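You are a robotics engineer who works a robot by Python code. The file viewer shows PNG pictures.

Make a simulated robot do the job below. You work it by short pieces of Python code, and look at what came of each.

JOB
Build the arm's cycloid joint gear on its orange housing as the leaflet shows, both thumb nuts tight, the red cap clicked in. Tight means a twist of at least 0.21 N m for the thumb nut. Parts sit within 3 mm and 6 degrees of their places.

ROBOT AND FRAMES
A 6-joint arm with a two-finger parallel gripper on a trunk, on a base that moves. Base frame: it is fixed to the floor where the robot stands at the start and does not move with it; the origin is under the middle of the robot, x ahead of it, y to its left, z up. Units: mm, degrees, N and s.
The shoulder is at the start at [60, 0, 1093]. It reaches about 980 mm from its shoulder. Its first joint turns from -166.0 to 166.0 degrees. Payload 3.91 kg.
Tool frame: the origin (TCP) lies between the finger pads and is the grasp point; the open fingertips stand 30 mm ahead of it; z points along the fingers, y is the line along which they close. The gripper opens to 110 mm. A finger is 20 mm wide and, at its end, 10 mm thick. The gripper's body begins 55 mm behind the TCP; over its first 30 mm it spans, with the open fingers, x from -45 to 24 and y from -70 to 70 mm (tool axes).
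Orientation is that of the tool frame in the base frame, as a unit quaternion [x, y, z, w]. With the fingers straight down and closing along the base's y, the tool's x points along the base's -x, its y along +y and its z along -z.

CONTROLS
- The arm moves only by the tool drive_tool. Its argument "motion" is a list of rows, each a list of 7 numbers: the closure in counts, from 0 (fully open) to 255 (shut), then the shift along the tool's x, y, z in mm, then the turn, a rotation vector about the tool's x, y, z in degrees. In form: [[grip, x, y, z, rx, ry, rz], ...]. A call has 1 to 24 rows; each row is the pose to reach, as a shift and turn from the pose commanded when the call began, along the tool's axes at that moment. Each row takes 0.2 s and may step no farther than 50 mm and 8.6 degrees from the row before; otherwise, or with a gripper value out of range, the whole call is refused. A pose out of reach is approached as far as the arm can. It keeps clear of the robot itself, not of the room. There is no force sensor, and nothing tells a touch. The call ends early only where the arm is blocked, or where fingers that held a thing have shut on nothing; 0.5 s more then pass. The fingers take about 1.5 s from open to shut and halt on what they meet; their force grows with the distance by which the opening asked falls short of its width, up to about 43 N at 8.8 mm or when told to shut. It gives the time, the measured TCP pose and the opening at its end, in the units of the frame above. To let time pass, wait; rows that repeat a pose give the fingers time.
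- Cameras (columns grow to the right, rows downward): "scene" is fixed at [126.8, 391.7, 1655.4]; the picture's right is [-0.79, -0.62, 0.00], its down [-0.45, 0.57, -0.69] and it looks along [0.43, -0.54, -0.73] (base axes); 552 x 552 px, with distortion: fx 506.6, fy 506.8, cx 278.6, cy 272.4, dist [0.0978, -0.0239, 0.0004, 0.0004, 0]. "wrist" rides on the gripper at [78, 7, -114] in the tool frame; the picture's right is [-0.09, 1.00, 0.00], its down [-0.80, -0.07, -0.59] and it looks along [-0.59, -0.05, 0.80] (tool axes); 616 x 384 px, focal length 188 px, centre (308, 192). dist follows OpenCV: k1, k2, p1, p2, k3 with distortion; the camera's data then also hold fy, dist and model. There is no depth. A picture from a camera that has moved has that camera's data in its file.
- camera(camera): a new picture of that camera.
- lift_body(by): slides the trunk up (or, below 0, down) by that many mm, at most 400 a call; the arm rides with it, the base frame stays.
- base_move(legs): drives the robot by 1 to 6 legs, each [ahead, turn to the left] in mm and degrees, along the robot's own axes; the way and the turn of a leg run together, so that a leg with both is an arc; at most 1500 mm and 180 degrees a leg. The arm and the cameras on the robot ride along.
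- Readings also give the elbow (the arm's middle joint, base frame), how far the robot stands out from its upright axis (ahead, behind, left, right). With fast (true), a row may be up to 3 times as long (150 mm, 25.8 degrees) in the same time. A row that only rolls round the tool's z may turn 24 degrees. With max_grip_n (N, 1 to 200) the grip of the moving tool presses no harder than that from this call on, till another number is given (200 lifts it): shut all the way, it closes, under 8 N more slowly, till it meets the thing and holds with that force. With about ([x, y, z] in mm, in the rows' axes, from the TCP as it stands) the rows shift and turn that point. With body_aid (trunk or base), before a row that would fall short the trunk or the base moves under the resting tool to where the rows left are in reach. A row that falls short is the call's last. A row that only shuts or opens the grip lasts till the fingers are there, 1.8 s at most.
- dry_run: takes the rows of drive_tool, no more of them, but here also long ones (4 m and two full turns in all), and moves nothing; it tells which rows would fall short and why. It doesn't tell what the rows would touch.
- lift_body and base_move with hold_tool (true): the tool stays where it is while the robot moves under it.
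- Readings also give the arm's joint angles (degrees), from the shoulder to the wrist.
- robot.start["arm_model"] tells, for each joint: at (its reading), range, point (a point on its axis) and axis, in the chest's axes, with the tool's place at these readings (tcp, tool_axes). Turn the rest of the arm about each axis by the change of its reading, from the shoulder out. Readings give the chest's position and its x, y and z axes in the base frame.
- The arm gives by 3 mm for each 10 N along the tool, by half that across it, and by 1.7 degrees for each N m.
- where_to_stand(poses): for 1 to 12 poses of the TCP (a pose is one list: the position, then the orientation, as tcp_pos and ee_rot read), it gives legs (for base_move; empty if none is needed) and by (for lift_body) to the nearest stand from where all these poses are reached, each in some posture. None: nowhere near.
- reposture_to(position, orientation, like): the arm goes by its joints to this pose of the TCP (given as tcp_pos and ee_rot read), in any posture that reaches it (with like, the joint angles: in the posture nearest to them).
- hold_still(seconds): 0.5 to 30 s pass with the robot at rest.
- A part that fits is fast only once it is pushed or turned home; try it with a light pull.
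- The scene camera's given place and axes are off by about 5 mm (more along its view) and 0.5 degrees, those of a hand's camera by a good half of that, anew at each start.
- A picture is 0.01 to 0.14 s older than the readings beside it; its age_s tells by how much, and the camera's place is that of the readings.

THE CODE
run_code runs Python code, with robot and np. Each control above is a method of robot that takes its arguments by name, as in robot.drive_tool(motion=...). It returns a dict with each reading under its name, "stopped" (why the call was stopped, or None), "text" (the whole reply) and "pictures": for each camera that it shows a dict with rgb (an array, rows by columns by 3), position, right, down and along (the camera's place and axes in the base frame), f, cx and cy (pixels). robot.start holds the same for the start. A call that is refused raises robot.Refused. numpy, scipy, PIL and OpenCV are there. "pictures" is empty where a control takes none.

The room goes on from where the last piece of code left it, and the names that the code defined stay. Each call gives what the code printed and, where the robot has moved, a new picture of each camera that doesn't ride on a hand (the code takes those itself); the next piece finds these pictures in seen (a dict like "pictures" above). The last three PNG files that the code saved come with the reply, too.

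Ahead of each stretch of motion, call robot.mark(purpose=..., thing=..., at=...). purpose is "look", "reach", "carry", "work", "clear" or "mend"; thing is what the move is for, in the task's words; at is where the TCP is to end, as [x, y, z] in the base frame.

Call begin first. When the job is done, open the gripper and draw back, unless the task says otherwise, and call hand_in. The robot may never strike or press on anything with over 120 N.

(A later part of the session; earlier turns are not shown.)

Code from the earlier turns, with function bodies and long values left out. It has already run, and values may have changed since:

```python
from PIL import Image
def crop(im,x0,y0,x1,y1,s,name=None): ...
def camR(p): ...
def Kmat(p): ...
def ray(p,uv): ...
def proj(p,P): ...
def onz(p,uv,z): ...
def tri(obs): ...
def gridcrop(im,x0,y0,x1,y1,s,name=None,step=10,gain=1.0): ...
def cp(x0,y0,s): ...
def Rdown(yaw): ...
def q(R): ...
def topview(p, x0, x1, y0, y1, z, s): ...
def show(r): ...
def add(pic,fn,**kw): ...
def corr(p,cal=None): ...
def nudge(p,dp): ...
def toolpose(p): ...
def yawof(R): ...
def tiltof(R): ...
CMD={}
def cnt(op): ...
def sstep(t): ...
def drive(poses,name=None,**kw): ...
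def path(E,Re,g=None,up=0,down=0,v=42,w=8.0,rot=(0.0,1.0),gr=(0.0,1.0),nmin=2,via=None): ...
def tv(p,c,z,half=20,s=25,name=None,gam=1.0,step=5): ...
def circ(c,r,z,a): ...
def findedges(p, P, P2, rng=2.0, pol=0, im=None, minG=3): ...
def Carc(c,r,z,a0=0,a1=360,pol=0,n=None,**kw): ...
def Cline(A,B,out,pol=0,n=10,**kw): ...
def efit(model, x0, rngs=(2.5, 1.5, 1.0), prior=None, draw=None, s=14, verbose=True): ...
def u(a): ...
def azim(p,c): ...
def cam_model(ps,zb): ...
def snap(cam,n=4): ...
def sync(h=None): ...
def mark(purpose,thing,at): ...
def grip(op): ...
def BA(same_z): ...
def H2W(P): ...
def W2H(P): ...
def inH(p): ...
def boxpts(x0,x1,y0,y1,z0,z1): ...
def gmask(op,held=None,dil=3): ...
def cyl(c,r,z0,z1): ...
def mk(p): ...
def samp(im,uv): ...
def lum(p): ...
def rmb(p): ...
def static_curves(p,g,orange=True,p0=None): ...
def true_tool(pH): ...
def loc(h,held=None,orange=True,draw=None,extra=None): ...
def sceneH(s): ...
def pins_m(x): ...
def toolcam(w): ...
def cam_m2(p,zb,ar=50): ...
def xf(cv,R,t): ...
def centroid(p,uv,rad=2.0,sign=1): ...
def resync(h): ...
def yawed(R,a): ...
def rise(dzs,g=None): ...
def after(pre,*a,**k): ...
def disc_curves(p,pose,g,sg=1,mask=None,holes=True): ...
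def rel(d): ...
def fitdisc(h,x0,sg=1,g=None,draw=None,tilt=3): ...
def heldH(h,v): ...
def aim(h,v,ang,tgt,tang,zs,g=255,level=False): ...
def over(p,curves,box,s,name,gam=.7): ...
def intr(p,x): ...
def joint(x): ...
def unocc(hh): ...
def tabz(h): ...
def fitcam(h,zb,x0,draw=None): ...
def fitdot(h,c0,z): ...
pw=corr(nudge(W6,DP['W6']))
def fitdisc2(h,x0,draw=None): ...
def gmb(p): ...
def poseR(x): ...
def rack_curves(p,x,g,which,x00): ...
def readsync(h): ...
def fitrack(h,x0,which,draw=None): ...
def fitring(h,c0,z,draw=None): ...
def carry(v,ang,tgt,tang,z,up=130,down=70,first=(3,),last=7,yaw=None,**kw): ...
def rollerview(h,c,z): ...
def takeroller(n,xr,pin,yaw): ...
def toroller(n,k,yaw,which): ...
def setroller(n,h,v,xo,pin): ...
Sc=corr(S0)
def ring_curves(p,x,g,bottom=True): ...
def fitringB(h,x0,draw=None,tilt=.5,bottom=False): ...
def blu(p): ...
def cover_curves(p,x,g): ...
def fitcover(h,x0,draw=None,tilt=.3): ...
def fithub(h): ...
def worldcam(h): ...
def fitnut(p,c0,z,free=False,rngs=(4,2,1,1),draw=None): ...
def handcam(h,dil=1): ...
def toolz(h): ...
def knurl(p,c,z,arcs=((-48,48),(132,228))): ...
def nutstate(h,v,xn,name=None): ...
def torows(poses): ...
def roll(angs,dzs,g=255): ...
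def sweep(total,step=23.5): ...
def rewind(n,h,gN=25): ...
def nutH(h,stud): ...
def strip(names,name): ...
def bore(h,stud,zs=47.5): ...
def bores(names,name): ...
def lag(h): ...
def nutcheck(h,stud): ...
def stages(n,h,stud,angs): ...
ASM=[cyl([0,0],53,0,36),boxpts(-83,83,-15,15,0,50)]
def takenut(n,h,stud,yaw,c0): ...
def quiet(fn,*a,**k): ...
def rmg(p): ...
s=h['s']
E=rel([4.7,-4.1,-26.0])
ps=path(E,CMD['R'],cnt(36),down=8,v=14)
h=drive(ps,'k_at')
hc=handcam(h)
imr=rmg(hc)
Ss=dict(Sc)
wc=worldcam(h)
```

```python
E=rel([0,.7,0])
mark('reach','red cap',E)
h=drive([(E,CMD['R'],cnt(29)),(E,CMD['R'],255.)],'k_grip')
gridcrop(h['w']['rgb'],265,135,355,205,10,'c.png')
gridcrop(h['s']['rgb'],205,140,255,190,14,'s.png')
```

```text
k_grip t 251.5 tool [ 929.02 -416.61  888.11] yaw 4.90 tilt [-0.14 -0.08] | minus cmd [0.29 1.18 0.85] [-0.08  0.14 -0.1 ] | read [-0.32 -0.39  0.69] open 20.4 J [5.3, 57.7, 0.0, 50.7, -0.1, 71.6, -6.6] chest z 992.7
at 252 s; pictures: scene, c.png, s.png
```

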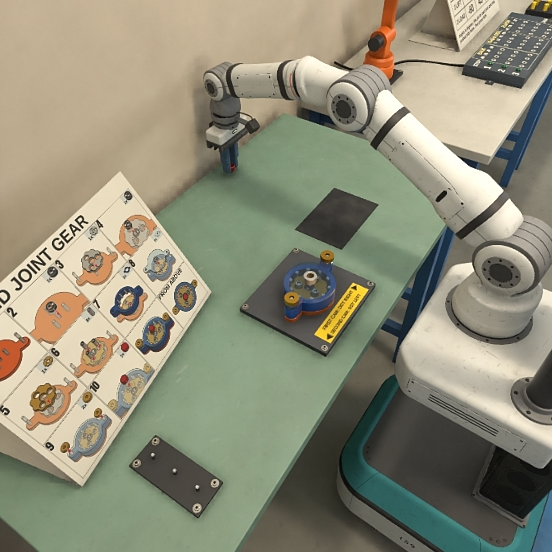

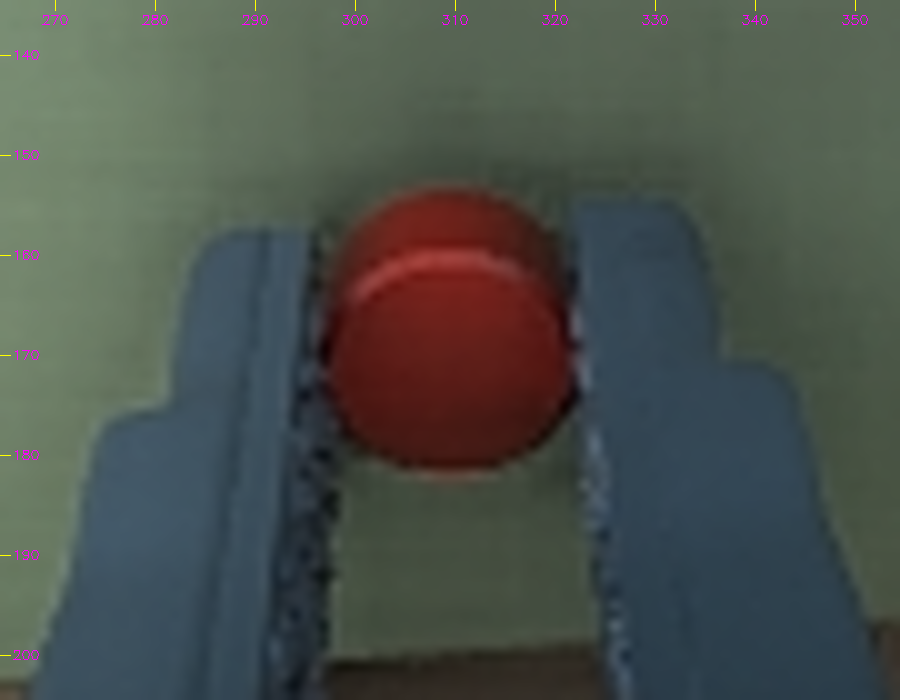

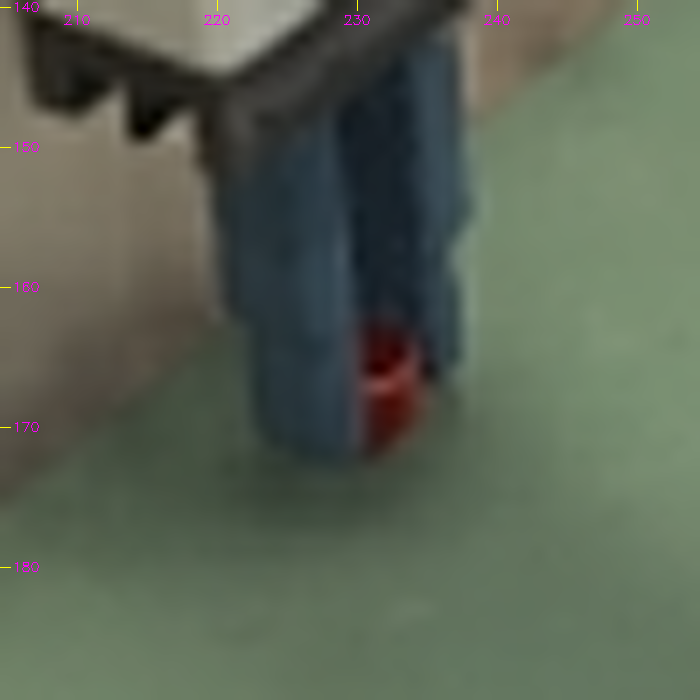

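```python
hc=handcam(h); imr=rmg(hc)
z=-23.7
mod=lambda x:[(hc,Carc(x[:2],x[2],z,-70,70,n=30,im=imr,pol=0,minG=6)),(hc,Carc(x[:2],x[2],z-x[3],110,250,n=30,im=imr,pol=0,minG=6))]
xk=efit(mod,[1.5,0,10.6,12],draw='f.png')
print(toolz(h))
vk=np.array([xk[0],xk[1],-41.5])
readsync(h)
ps=carry(vk,0,[0.2,0.2],0,59,up=110,down=70,first=(3,),yaw=5)
print(len(ps))
print(robot.dry_run(motion=torows(ps[:24]))['text'])
```

```text
fit [ 1.63 -0.21 10.5  12.67] sd [0.06 0.02 0.04 0.25] n 60 med 0.067
887.8711774322962
[(269, 401, 23), (268, 400, 45), (256, 381, 78), (236, 351, 98), (214, 319, 111), (192, 286, 121), (170, 253, 129), (147, 219, 135), (125, 186, 140), (102, 152, 144), (80, 118, 147), (57, 84, 147), (34, 50, 146), (12, 16, 138), (1, -1, 120), (0, -1, 107), (0, -1, 100)]
17
every row is in reach
at 252 s; pictures: scene, f.png
```

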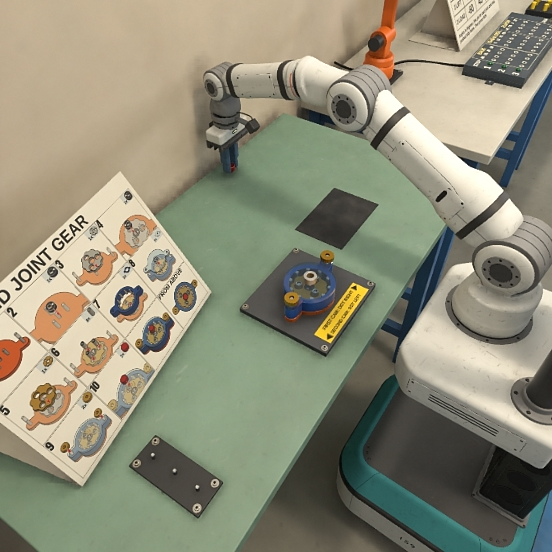

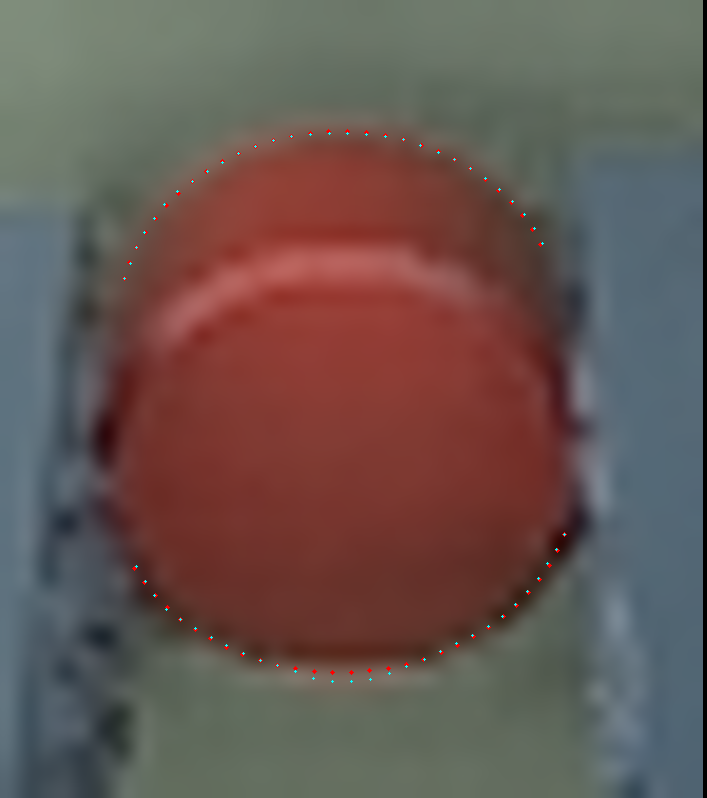

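```python
mark('carry','red cap',ps[-1][0])
h=drive(ps,'k_over')
p=loc(h,held=[cyl([1.5,0],12.5,-38,-22)],extra=ASM,orange=False,draw='loc.png')
print(heldH(h,vk))
gridcrop(h['w']['rgb'],265,120,355,205,10,'c.png')
gridcrop(h['s']['rgb'],285,235,345,300,14,'s.png')
```

```text
k_over t 255.3 tool [ 503.84 -183.87  968.76] yaw 4.84 tilt [-0.03 -0.12] | minus cmd [-0.23  0.55  0.26] [-0.12  0.03 -0.16] | read [ 0.56 -0.83  0.84] open 20.4 J [-31.9, 3.4, 0.0, 128.0, -0.1, 48.8, 30.7] chest z 992.7
fit [ 0.49  0.35 -0.67 -0.09  0.02  0.11] sd [0.62 0.38 0.12 0.1  0.14 0.04] n 136 med 0.129
true tool [ 504.05 -184.14  967.97] inH [-0.28 -1.43 99.97] yaw 4.96 tilt [-0.12 -0.11] minus cmd [-0.02  0.27 -0.53] read-true [ 0.35 -0.56  1.63]
[-0.    0.12 58.47]
at 255 s; pictures: scene, loc.png, c.png, s.png
```

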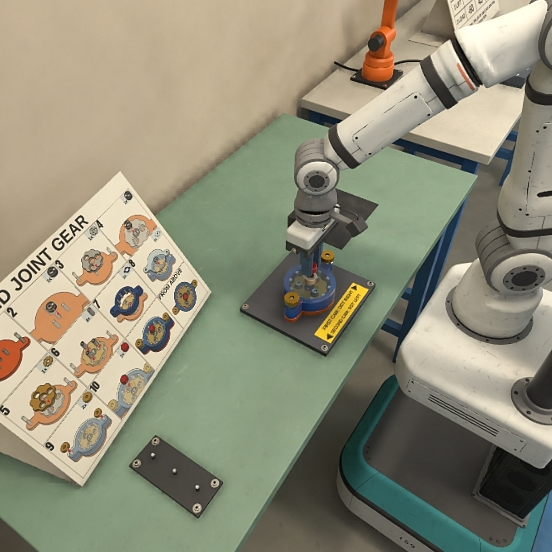

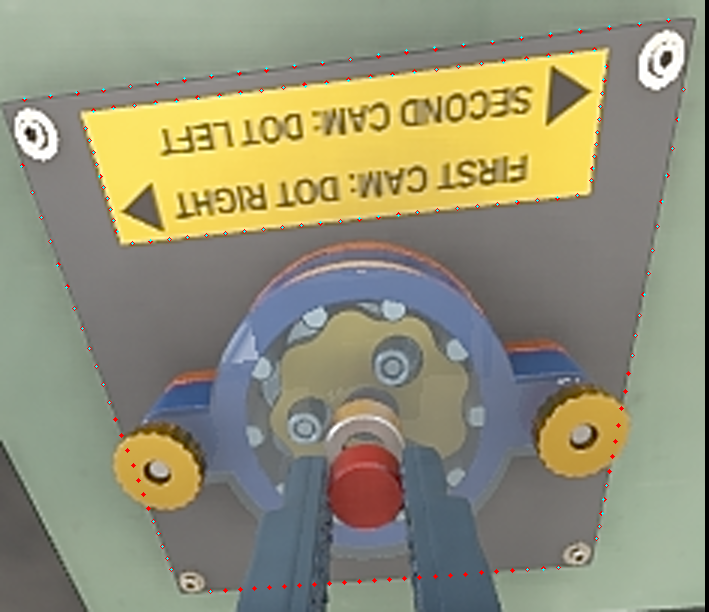

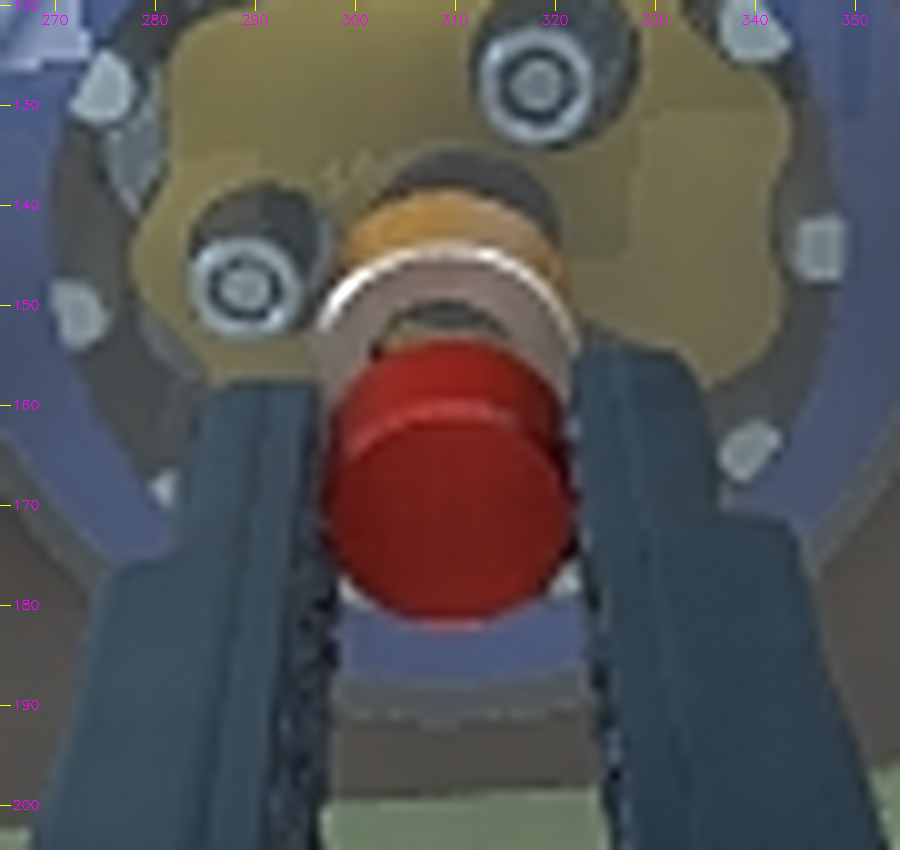

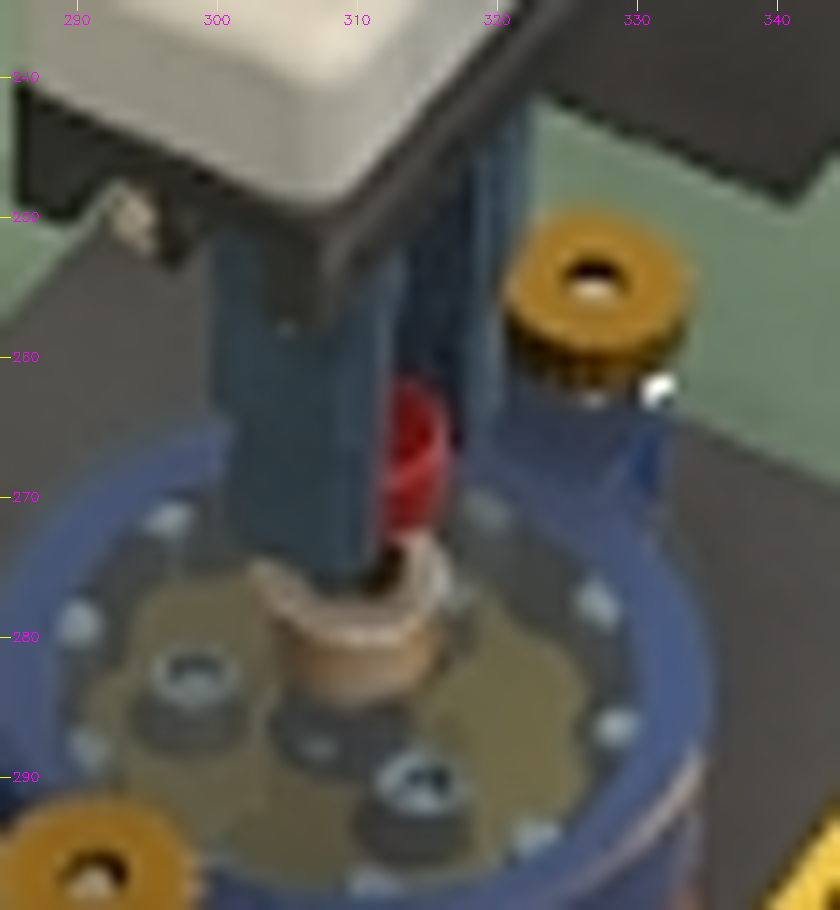

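```python
p=h['cH']; a=np.arange(0,360,8)
hc=handcam(h); imr=rmg(hc)
xk2=efit(mod if False else (lambda x:[(hc,Carc(x[:2],x[2],-23.7,-70,70,n=30,im=imr,pol=0,minG=6)),(hc,Carc(x[:2],x[2],-23.7-x[3],110,250,n=30,im=imr,pol=0,minG=6))]),[1.5,0,10.6,12])
ck=heldH(h,[xk2[0],xk2[1],-23.7])
print(ck)
over(p,[circ([.2,.2],12.6,48.6,a),circ([.2,.2],7.3,49.3,a),circ([.2,.2],12.6,35.5,np.arange(190,350,8))],(288,130,332,186),16,'o.png')
sH=sceneH(h['s'])
over(sH,[circ([.2,.2],12.6,48.6,a),circ([.2,.2],12.6,35.5,a),circ(ck,10.6,ck[2],a),circ(ck,10.6,ck[2]-12.5,a)],(296,256,324,290),26,'o2.png')
pp=dict(p); pp.pop('occ')
xh=efit(lambda x:[(pp,Carc(x[:2],x[2],48.6,200,340,n=30,pol=-1))],[.2,.2,12.6],rngs=(1.5,1,1))
xh=efit(lambda x:[(pp,Carc(x[:2],7.3,49.3,205,335,n=20,pol=1))],[.2,.2],rngs=(1.5,1,1))
```

```text
fit [ 1.87 -0.2  10.38 13.49] sd [0.08 0.03 0.06 0.34] n 60 med 0.079
[-0.04  0.39 76.27]
fit [ 0.35  0.26 13.21] sd [0.02 0.06 0.05] n 30 med 0.040
fit [ 0.37 -0.38] sd [0.03 0.02] n 20 med 0.045
at 255 s; pictures: o.png, o2.png
```

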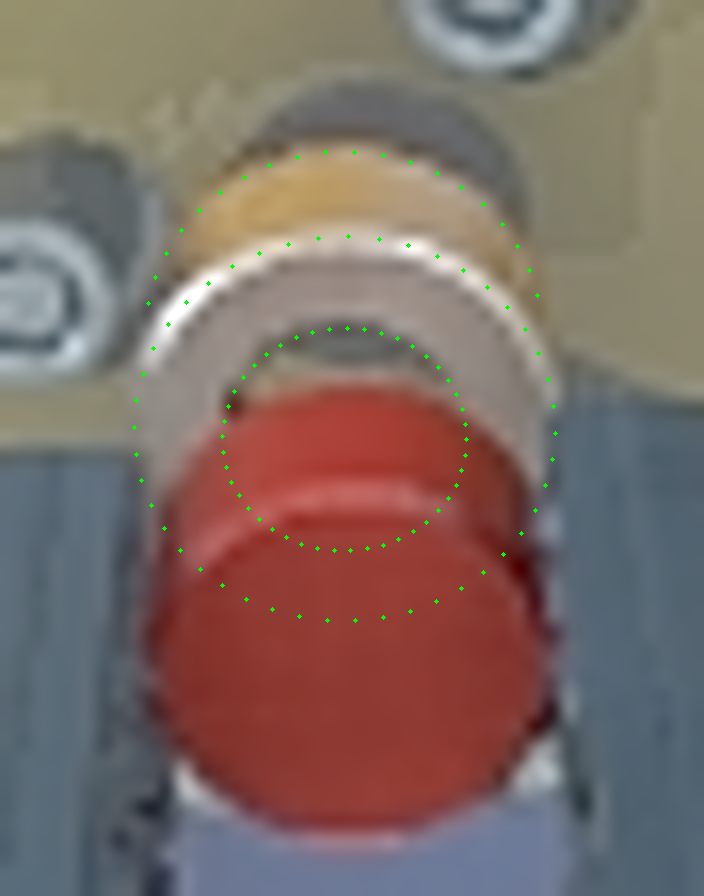

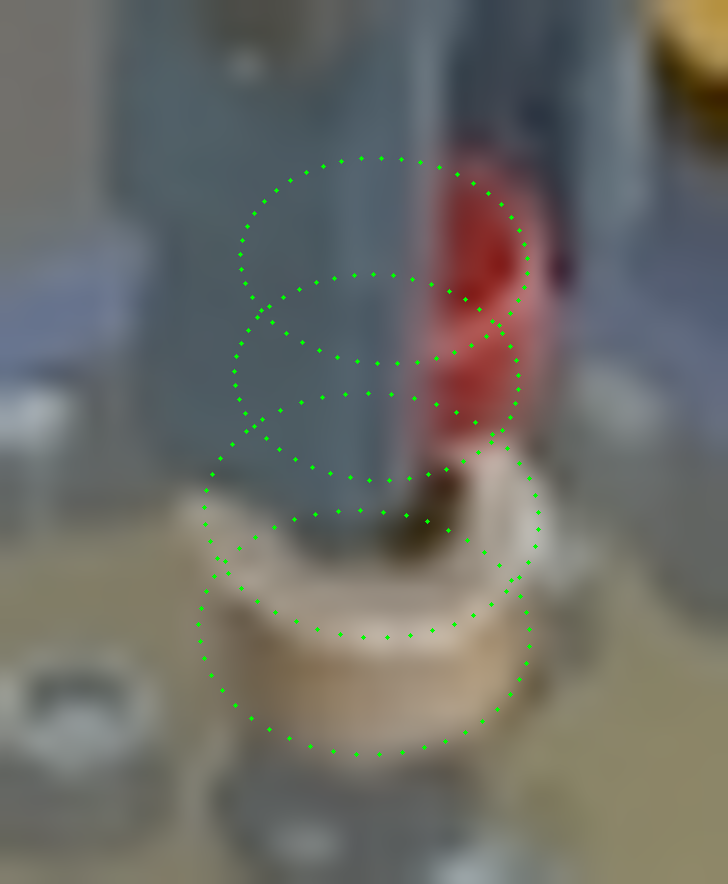

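```python
def capv(z):
    c=hc['position']; d=np.array([1.75,-0.2,-23.7])-c
    return c+d*(z-c[2])/d[2]
outs=[]
for z in (-23.7,-22.5,-21.3):
    v=capv(z); ck=heldH(h,v); print(v,ck)
    fin=[]
    for sy in (1,-1):
        for xa in (-8.4,11.6):
            for yy in (11,21):
                fin.append(np.array([heldH(h,[xa,sy*yy-.1,zz]) for zz in np.arange(-33.3,-10,3)]))
    o=over(sH,[circ([.2,.2],13.1,48.6,a),circ(ck,11,ck[2],a),circ(ck,11,ck[2]-12.5,a)]+fin,(298,256,322,288),22,None); outs.append(o)
Image.fromarray(np.hstack(outs)).save('o2.png')
np.set_printoptions(linewidth=200)
print(np.round(h['s']['rgb'][259:284,310:320,0]).astype(int))
print(np.round(lum(h['s'])[259:284,310:320]).astype(int) if callable(lum) else '')
```

```text
[  1.75  -0.2  -23.7 ] [-0.04  0.27 76.27]
[  1.04  -0.15 -22.5 ] [-0.09 -0.44 77.47]
[  0.33  -0.1  -21.3 ] [-0.15 -1.15 78.67]
[[ 48  51  70  33  31  33  29  32  52  65]
 [ 50  52  72  36  34  38  22  27  48  68]
 [ 52  52  73  46  40  46  34  27  49  64]
 [ 51  54  82  72  80  55  37  28  51  66]
 [ 50  56  85  79  89  87  64  32  55  67]
 [ 50  58  86  82  98 104  95  41  55  66]
 [ 52  60  88  88 103 100 121  48  54  61]
 [ 55  63  86  93 107 104 138  41  60  65]
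 [ 48  66  89  91 110 148 141  74  64  65]
 [ 46  70 102 122 149 144 124  86  71  65]
 [ 48  72 112 138 134 123 118  78  70  66]
 [ 50  74  92 103 115 118 104  74  88  91]
 [ 49  72  92 100 109 108  89  73  87  97]
 [ 48  74  87  91 106 105  74  67  72  88]
 [ 47  76  77 116 156 146  68  65  70  73]
 [ 50  72  44  53 145 148 120  64  71  72]
 [ 56  51  35  59 133 140 147  88  76  72]
 [ 42  31  33  72 132 135 164 106  91  82]
 [ 69  55  70 108 129 145 145 116 109  92]
 [111 110 113 115 131 145 108 106  87  96]
 [129 127 134 142 163 124  97  76  78  96]
 [168 160 174 168 142 127 104  80  77  96]
 [128 130 136 143 148 132  90  82  82 101]
 [124 132 138 145 149 122  74  93 104 104]
 [126 133 140 145 131  96  94 107 106 106]]
[[ 58  60  79  40  36  38  34  39  61  75]
 [ 60  62  79  40  36  41  27  34  57  77]
 [ 62  62  75  40  33  44  38  34  58  74]
 [ 62  62  77  52  55  41  34  33  59  76]
 [ 61  63  75  46  47  54  49  31  63  77]
 [ 61  63  72  43  45  57  67  34  61  76]
 [ 63  63  72  45  44  45  85  36  58  70]
 [ 65  65  67  48  45  44  98  27  63  73]
 [ 57  67  67  42  45  86 101  61  67  73]
 [ 55  68  76  69  82  83  85  74  75  73]
 [ 57  68  84  84  67  65  83  67  74  73]
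 [ 58  69  63  49  53  67  75  66  91  97]
 [ 56  67  63  50  55  67  68  69  90 102]
 [ 55  68  61  49  65  76  62  65  74  92]
 [ 54  72  58  88 130 130  62  65  72  77]
 [ 56  71  34  37 130 137 115  63  72  75]
 [ 60  50  27  48 123 131 142  87  77  73]
 [ 43  27  25  62 122 128 160 105  91  82]
 [ 65  48  61  99 120 138 142 116 109  90]
 [103 101 103 104 120 135 101 103  85  92]
 [119 117 122 128 148 109  87  72  75  92]
 [155 148 159 152 122 109  92  75  73  90]
 [112 115 119 124 126 114  79  77  77  95]
 [107 115 122 126 129 106  64  87  98  98]
 [110 118 125 129 115  83  86 100 100  99]]
at 255 s; pictures: o2.png
```

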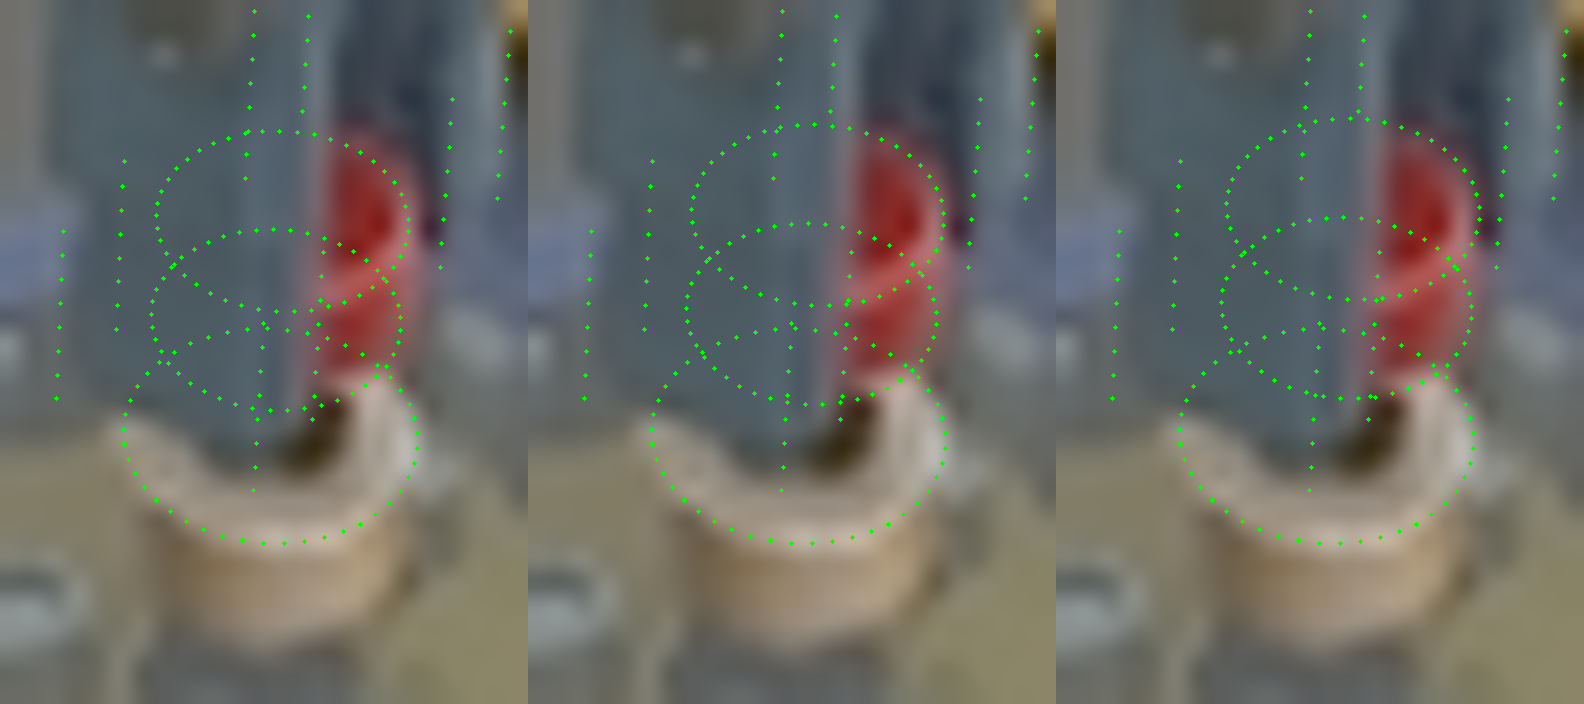

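```python
hko=h
vk=np.array([0.65,-0.12,-41.3])
ps=aim(h,vk,None,[.35,.1],None,[54,50.5,48,46,45])
mark('carry','red cap',ps[-1][0])
h=drive(ps,'k_in')
def capfit(h):
    hc=handcam(h); imr=rmg(hc)
    return efit((lambda x:[(hc,Carc(x[:2],x[2],-21.8,-70,70,n=30,im=imr,pol=0,minG=6)),(hc,Carc(x[:2],x[2],-21.8-x[3],110,250,n=30,im=imr,pol=0,minG=6))]),[.6,0,10.4,13])
capfit(hko);capfit(h)
p=loc(h,held=[cyl([1,0],12.5,-38,-21)],extra=ASM,orange=False)
print(heldH(h,vk))
gridcrop(h['w']['rgb'],265,120,355,205,10,'c.png')
gridcrop(h['s']['rgb'],290,250,335,300,18,'s.png')
```

```text
held now [-0.09 -0.87 58.67] turn 0.00
k_in t 256.5 tool [ 504.54 -183.73  954.86] yaw 4.91 tilt [-0.18 -0.14] | minus cmd [-0.51  0.77  0.56] [-0.03  0.06 -0.05] | read [ 0.36 -0.07  0.94] open 20.4 J [-31.8, 4.7, 0.0, 128.8, 0.0, 46.6, 30.5] chest z 992.7
fit [ 0.74 -0.12 10.23 13.3 ] sd [0.08 0.03 0.06 0.34] n 60 med 0.079
fit [ 0.47 -0.08 10.49 12.28] sd [0.15 0.06 0.12 0.64] n 60 med 0.122
fit [1.16 0.24 0.25 0.09 0.09 0.06] sd [0.49 0.26 0.09 0.07 0.11 0.02] n 135 med 0.105
true tool [ 505.04 -184.58  955.23] inH [ 0.24 -0.48 87.23] yaw 4.96 tilt [-0.1  -0.04] minus cmd [-0.02 -0.09  0.92] read-true [-0.14  0.78  0.57]
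[ 0.39  0.09 45.92]
at 257 s; pictures: scene, c.png, s.png
```

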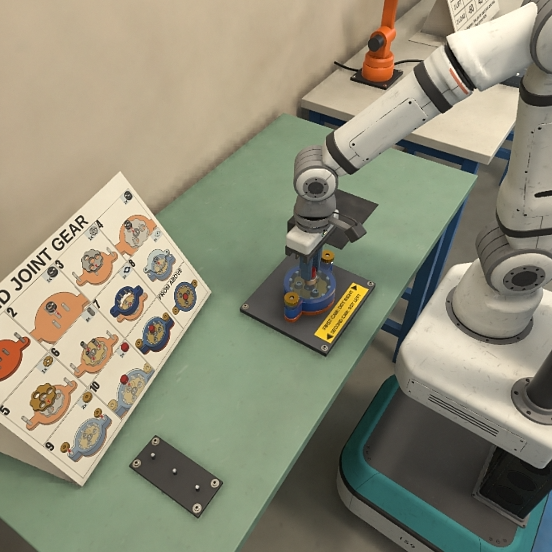

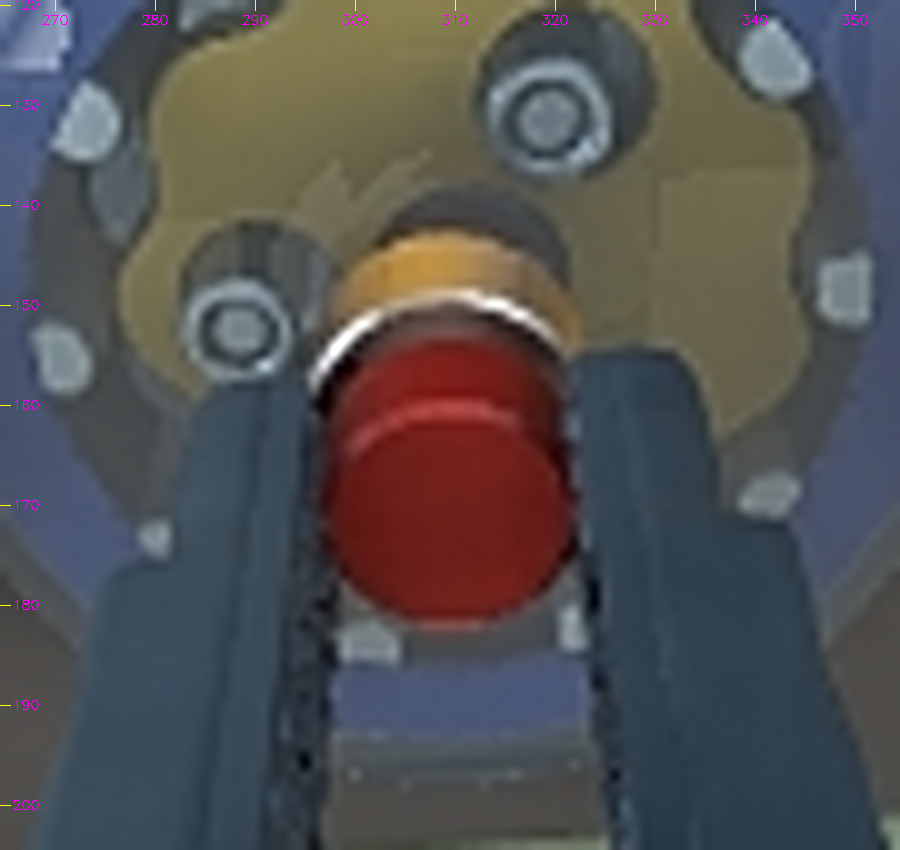

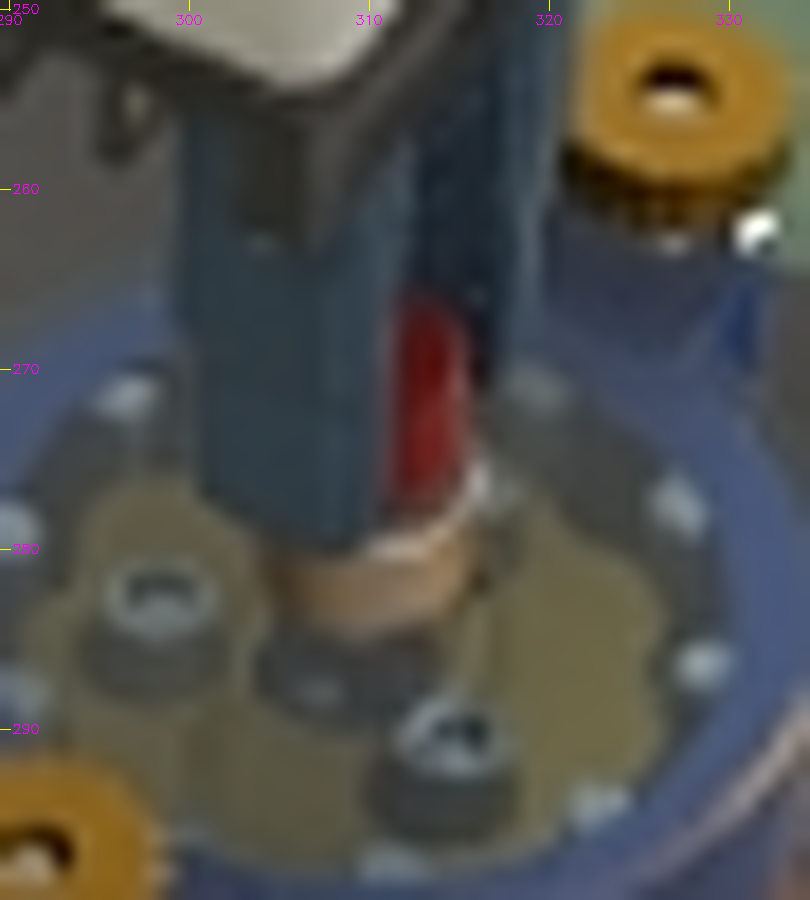

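```python
hki=h
ps=rise([-2,-4.5,-7,-9.5,-11.5,-12.5,-12.5])
mark('work','red cap',CMD['p']+[0,0,-3])
h=drive(ps,'k_press')
capfit(h)
p=loc(h,held=[cyl([1,0],12.5,-38,-21)],extra=ASM,orange=False)
print(heldH(h,vk))
gridcrop(h['w']['rgb'],265,120,355,205,10,'c.png')
gridcrop(h['s']['rgb'],290,250,335,300,18,'s.png')
```

```text
k_press t 258.0 tool [ 505.19 -184.49  953.26] yaw 4.88 tilt [ 0.05 -0.1 ] | minus cmd [ 0.13  0.01 11.46] [ 0.01 -0.16 -0.08] | read [-0.49 -0.21 -1.36] open 20.4 J [-31.7, 5.3, 0.0, 129.0, 0.1, 45.9, 30.4] chest z 993.9
fit [ 0.52 -0.05 10.45 12.59] sd [0.15 0.07 0.12 0.63] n 60 med 0.113
fit [ 0.37 -0.29 -1.42 -0.13  0.11  0.09] sd [0.52 0.29 0.1  0.08 0.12 0.03] n 134 med 0.116
true tool [ 504.65 -184.56  951.65] inH [ 0.19 -0.86 83.65] yaw 4.97 tilt [-0.09 -0.  ] minus cmd [-0.4  -0.06  9.85] read-true [ 0.05 -0.14  0.25]
[ 0.3  -0.28 42.35]
at 258 s; pictures: scene, c.png, s.png
```

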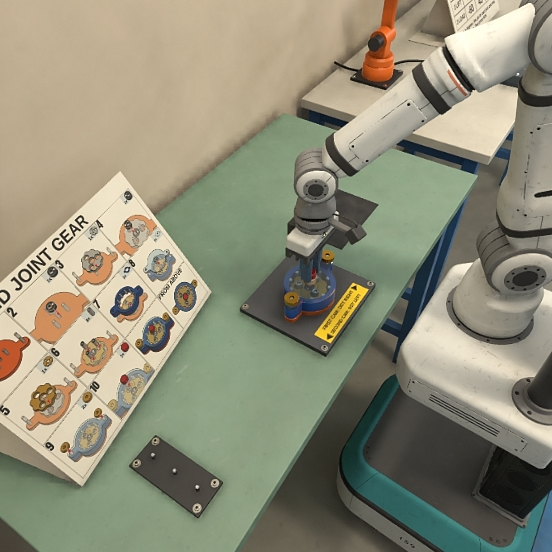

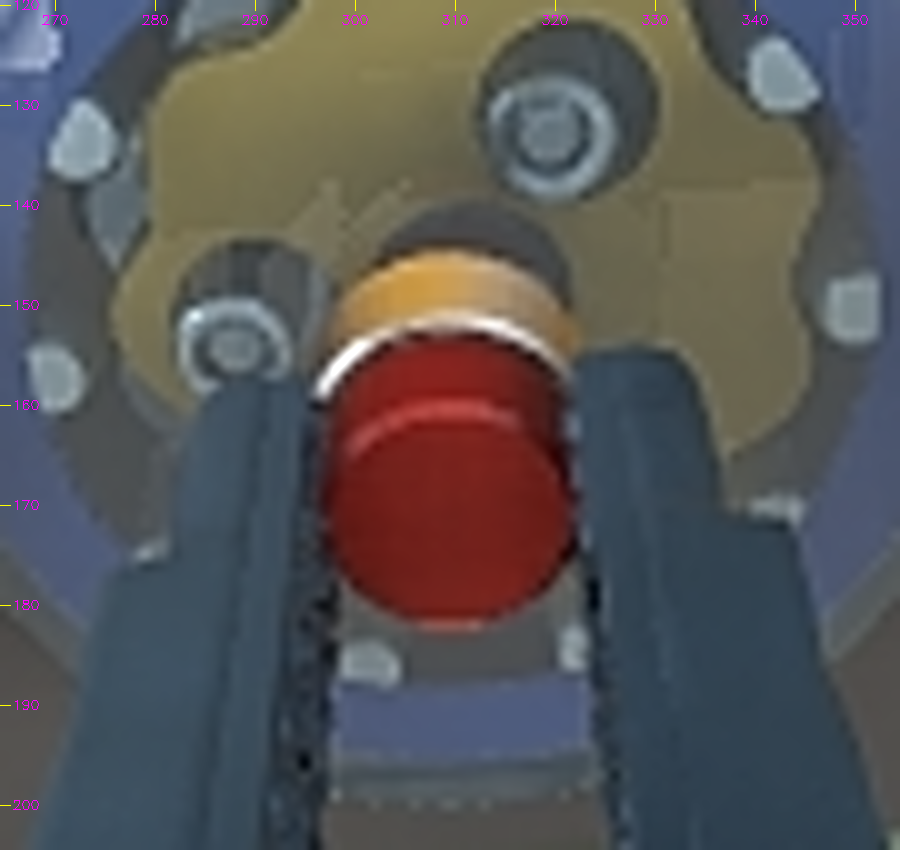

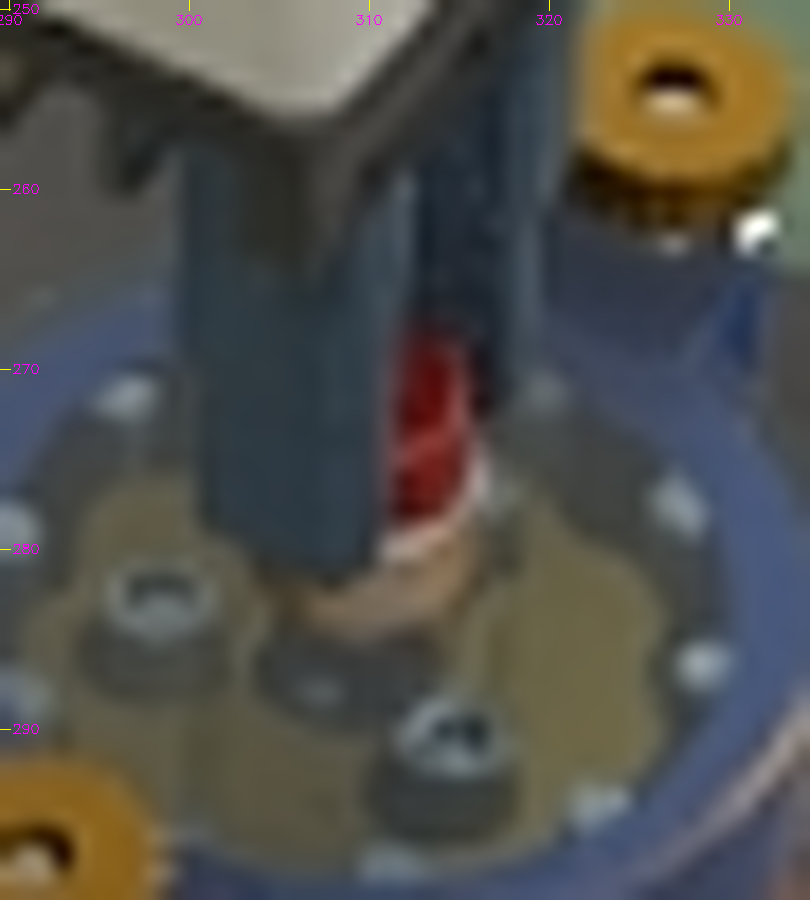

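```python
hkp=h
ps=rise([4,8,10.5,12.3,12.3])
mark('work','red cap',ps[-1][0])
h=drive(ps,'k_pull')
capfit(h)
p=loc(h,held=[cyl([1,0],12.5,-38,-21)],extra=ASM,orange=False)
print(heldH(h,vk))
gridcrop(h['w']['rgb'],265,120,355,205,10,'c.png')
gridcrop(h['s']['rgb'],290,250,335,300,18,'s.png')
```

```text
k_pull t 259.2 tool [ 505.2  -185.38  954.46] yaw 4.88 tilt [-0.25 -0.25] | minus cmd [ 0.14 -0.88  0.36] [-0.14  0.14 -0.08] | read [-1.5   1.08 -1.06] open 20.4 J [-31.7, 4.9, 0.0, 128.8, 0.1, 46.6, 30.3] chest z 993.0
fit [ 0.01 -0.06 10.87 10.36] sd [0.16 0.07 0.13 0.66] n 60 med 0.137
fit [-0.15  0.02  0.05  0.01  0.19  0.09] sd [0.53 0.29 0.09 0.08 0.12 0.03] n 134 med 0.112
true tool [ 505.19 -184.74  954.51] inH [ 0.41 -0.35 86.51] yaw 4.96 tilt [-0.26 -0.06] minus cmd [ 0.13 -0.24  0.41] read-true [-1.49  0.44 -1.11]
[ 0.56  0.12 45.21]
at 259 s; pictures: scene, c.png, s.png
```

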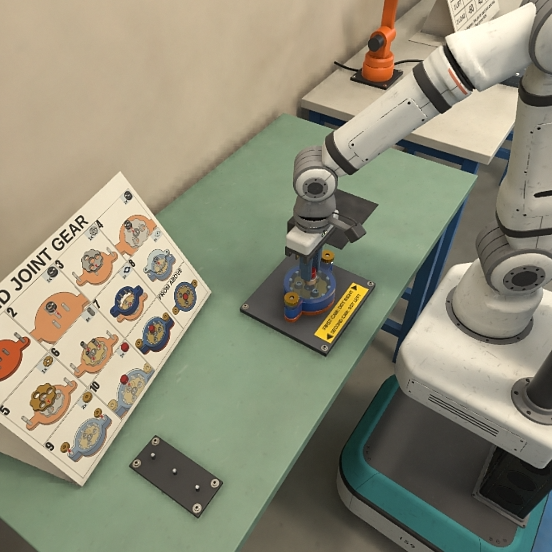

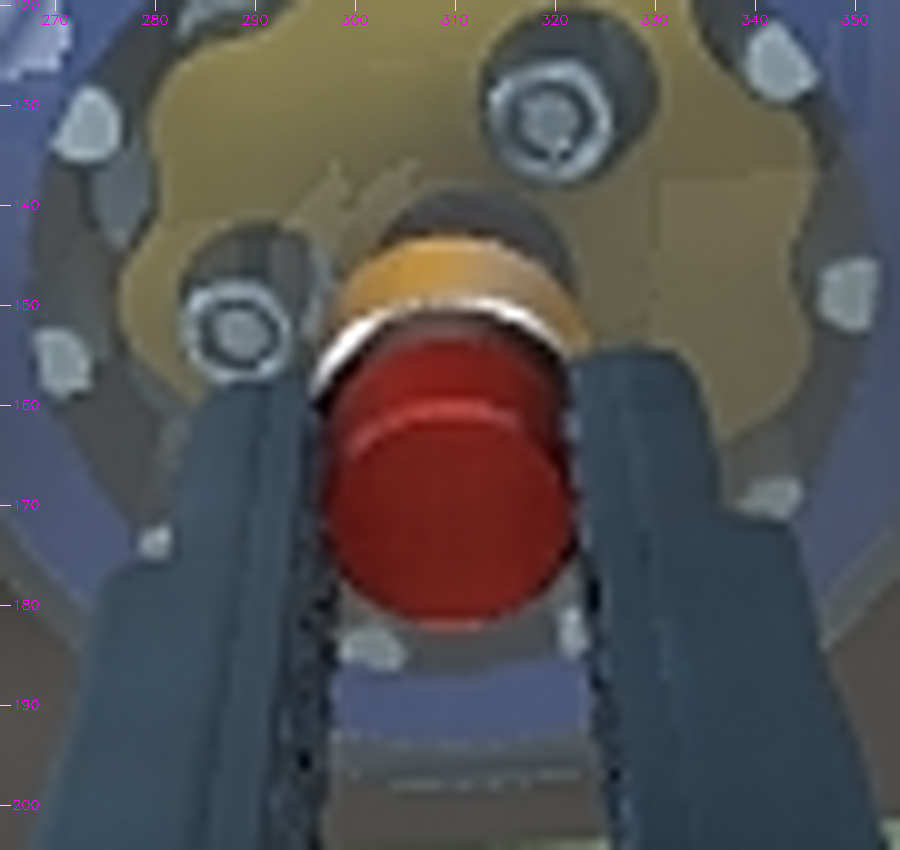

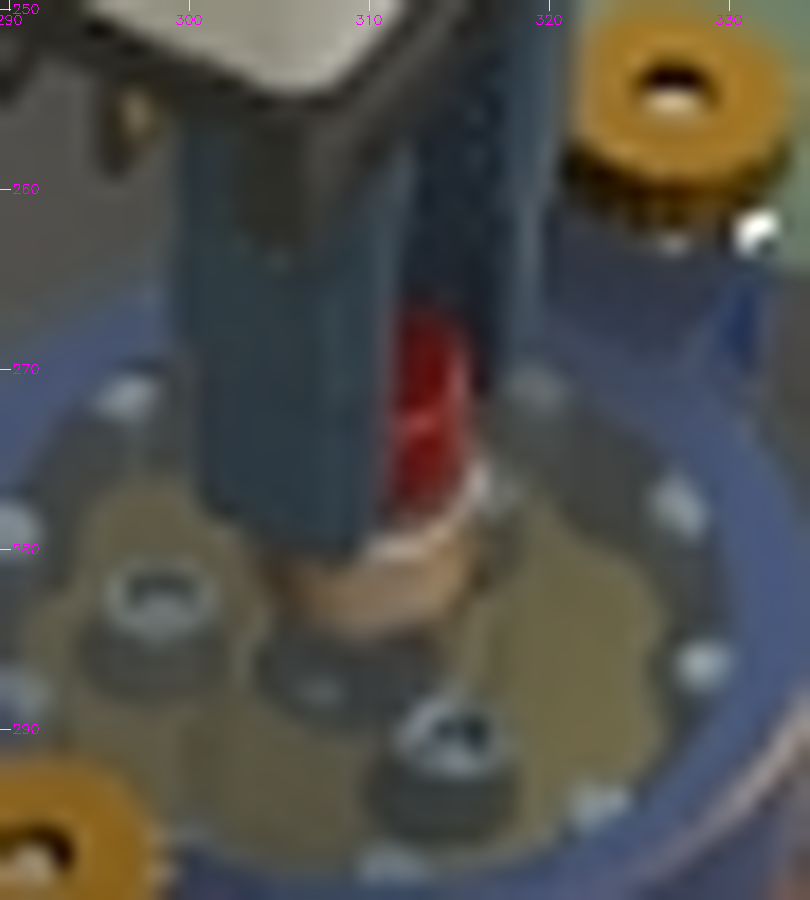

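```python
hkl=h
mark('mend','red cap',CMD['p'])
h=drive(grip(27),'k_ease')
capfit(h)
p=loc(h,held=[cyl([1,0],12.5,-38,-21)],extra=ASM,orange=False)
print(heldH(h,vk))
def strip(hs,key,box,s,name):
    Image.fromarray(np.hstack([crop(255*(x[key]['rgb']/255)**.7,*box,s) for x in hs])).save(name)
strip([hkp,hkl,h],'w',(288,136,332,190),12,'c.png')
strip([hkp,hkl,h],'s',(298,260,324,292),20,'s.png')
```

```text
k_ease t 260.1 tool [ 504.76 -184.6   954.46] yaw 4.87 tilt [-0.32 -0.05] | minus cmd [-0.3  -0.1   0.36] [ 0.06  0.21 -0.09] | read [-0.56  0.1  -1.06] open 27.4 J [-31.6, 4.8, 0.0, 128.8, 0.0, 46.7, 30.3] chest z 992.9
fit [-1.99  0.22 10.6  10.91] sd [0.14 0.06 0.12 0.66] n 60 med 0.137
fit [0.85 0.88 0.12 0.04 0.05 0.09] sd [0.63 0.35 0.11 0.09 0.14 0.04] n 133 med 0.130
true tool [ 505.77 -185.13  954.63] inH [ 0.85  0.19 86.63] yaw 4.96 tilt [-0.29  0.01] minus cmd [ 0.71 -0.63  0.53] read-true [-1.57  0.63 -1.23]
[ 0.95  0.63 45.33]
at 260 s; pictures: scene, c.png, s.png
```

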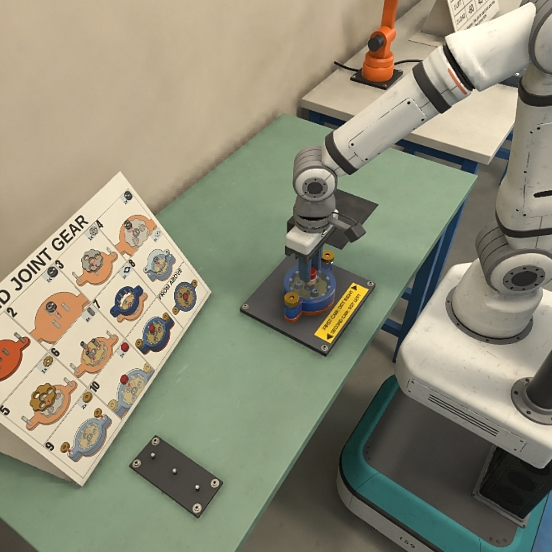

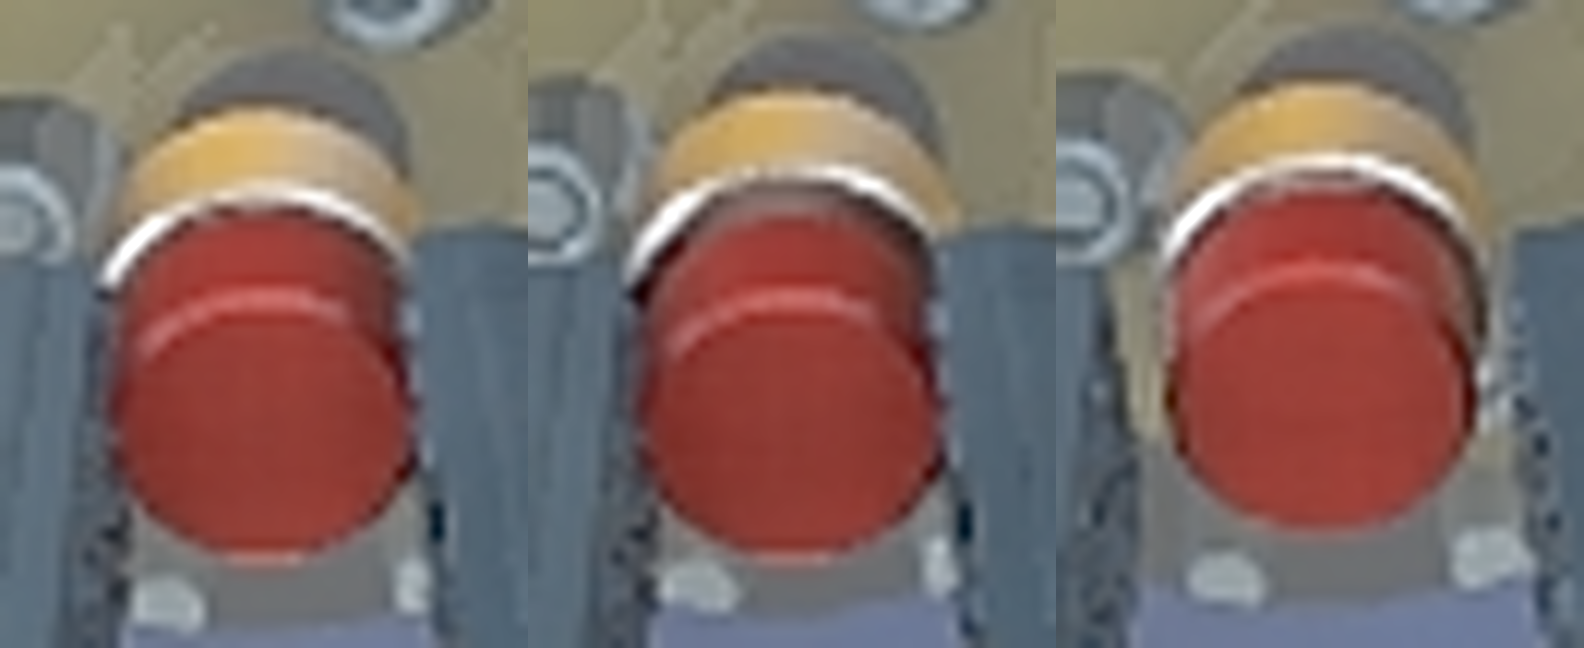

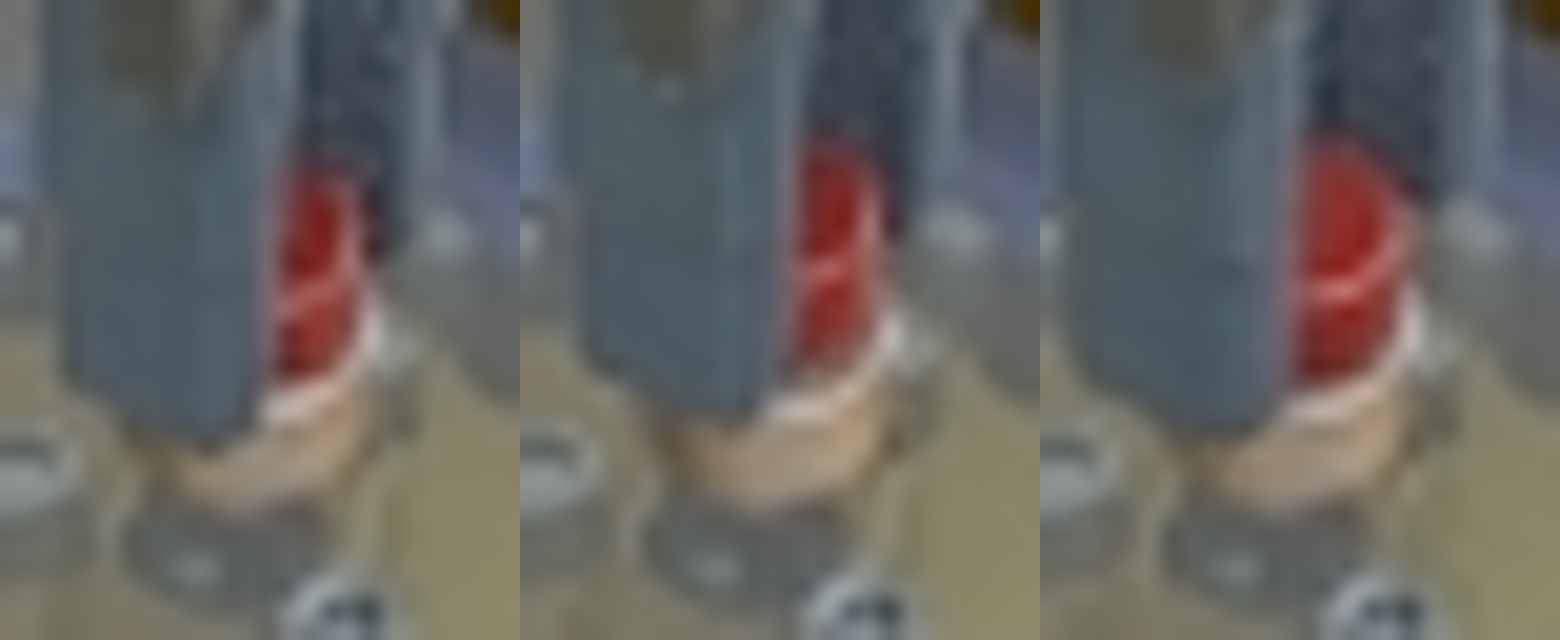

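```python
from scipy.ndimage import map_coordinates
def prof(h,u0=309.2):
    im=h['w']['rgb']; vs=np.arange(138,190,.1)
    L=im@np.array([.3,.59,.11])
    return vs,np.mean([map_coordinates(L,[vs,np.full(len(vs),u0+du)],order=3) for du in (-2,-1,0,1,2)],0),np.mean([map_coordinates(im[...,0]-im[...,1],[vs,np.full(len(vs),u0+du)],order=3) for du in (-2,-1,0,1,2)],0)
def ridge(h):
    vs,L,C=prof(h)
    m=(vs>142)&(vs<154); v1=vs[m][np.argmax(L[m])]
    m=(vs>v1+6)&(vs<v1+17); v2=vs[m][np.argmax(L[m])]
    print(h['name'],'hub rim %.1f cap near top edge %.1f diff %.1f'%(v1,v2,v2-v1),'toolH',W2H(h['tp']))
for x in (hki,hkp,hkl,h): ridge(x)
for x in (hki,hkp,hkl,h):
    im=x['s']['rgb']; print(x['name'],np.round(im[264:282,312:315,0].mean(1)).astype(int))
```

```text
k_in hub rim 149.0 cap near top edge 160.4 diff 11.4 toolH [ 0.24 -0.48 87.23]
k_press hub rim 151.3 cap near top edge 160.4 diff 9.1 toolH [ 0.19 -0.86 83.65]
k_pull hub rim 144.2 cap near top edge 150.3 diff 6.1 toolH [ 0.41 -0.35 86.51]
k_ease hub rim 148.9 cap near top edge 158.1 diff 9.2 toolH [ 0.85  0.19 86.63]
k_in [ 35  37  49  64  74  78  80  88  95  99 100  99  93  90  89 133 157 137]
k_press [ 41  43  38  44  54  72  78  85  87  94 121 118  98  92  88 150 150 124]
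k_pull [ 34  34  42  58  70  81  85  90 101 127 106  98  94  89  97 136 156 136]
k_ease [ 28  32  37  61  84  99 105 106 110 124 149 107  98  91  88 144 151 127]
at 260 s; pictures: none, as the robot has not moved
```

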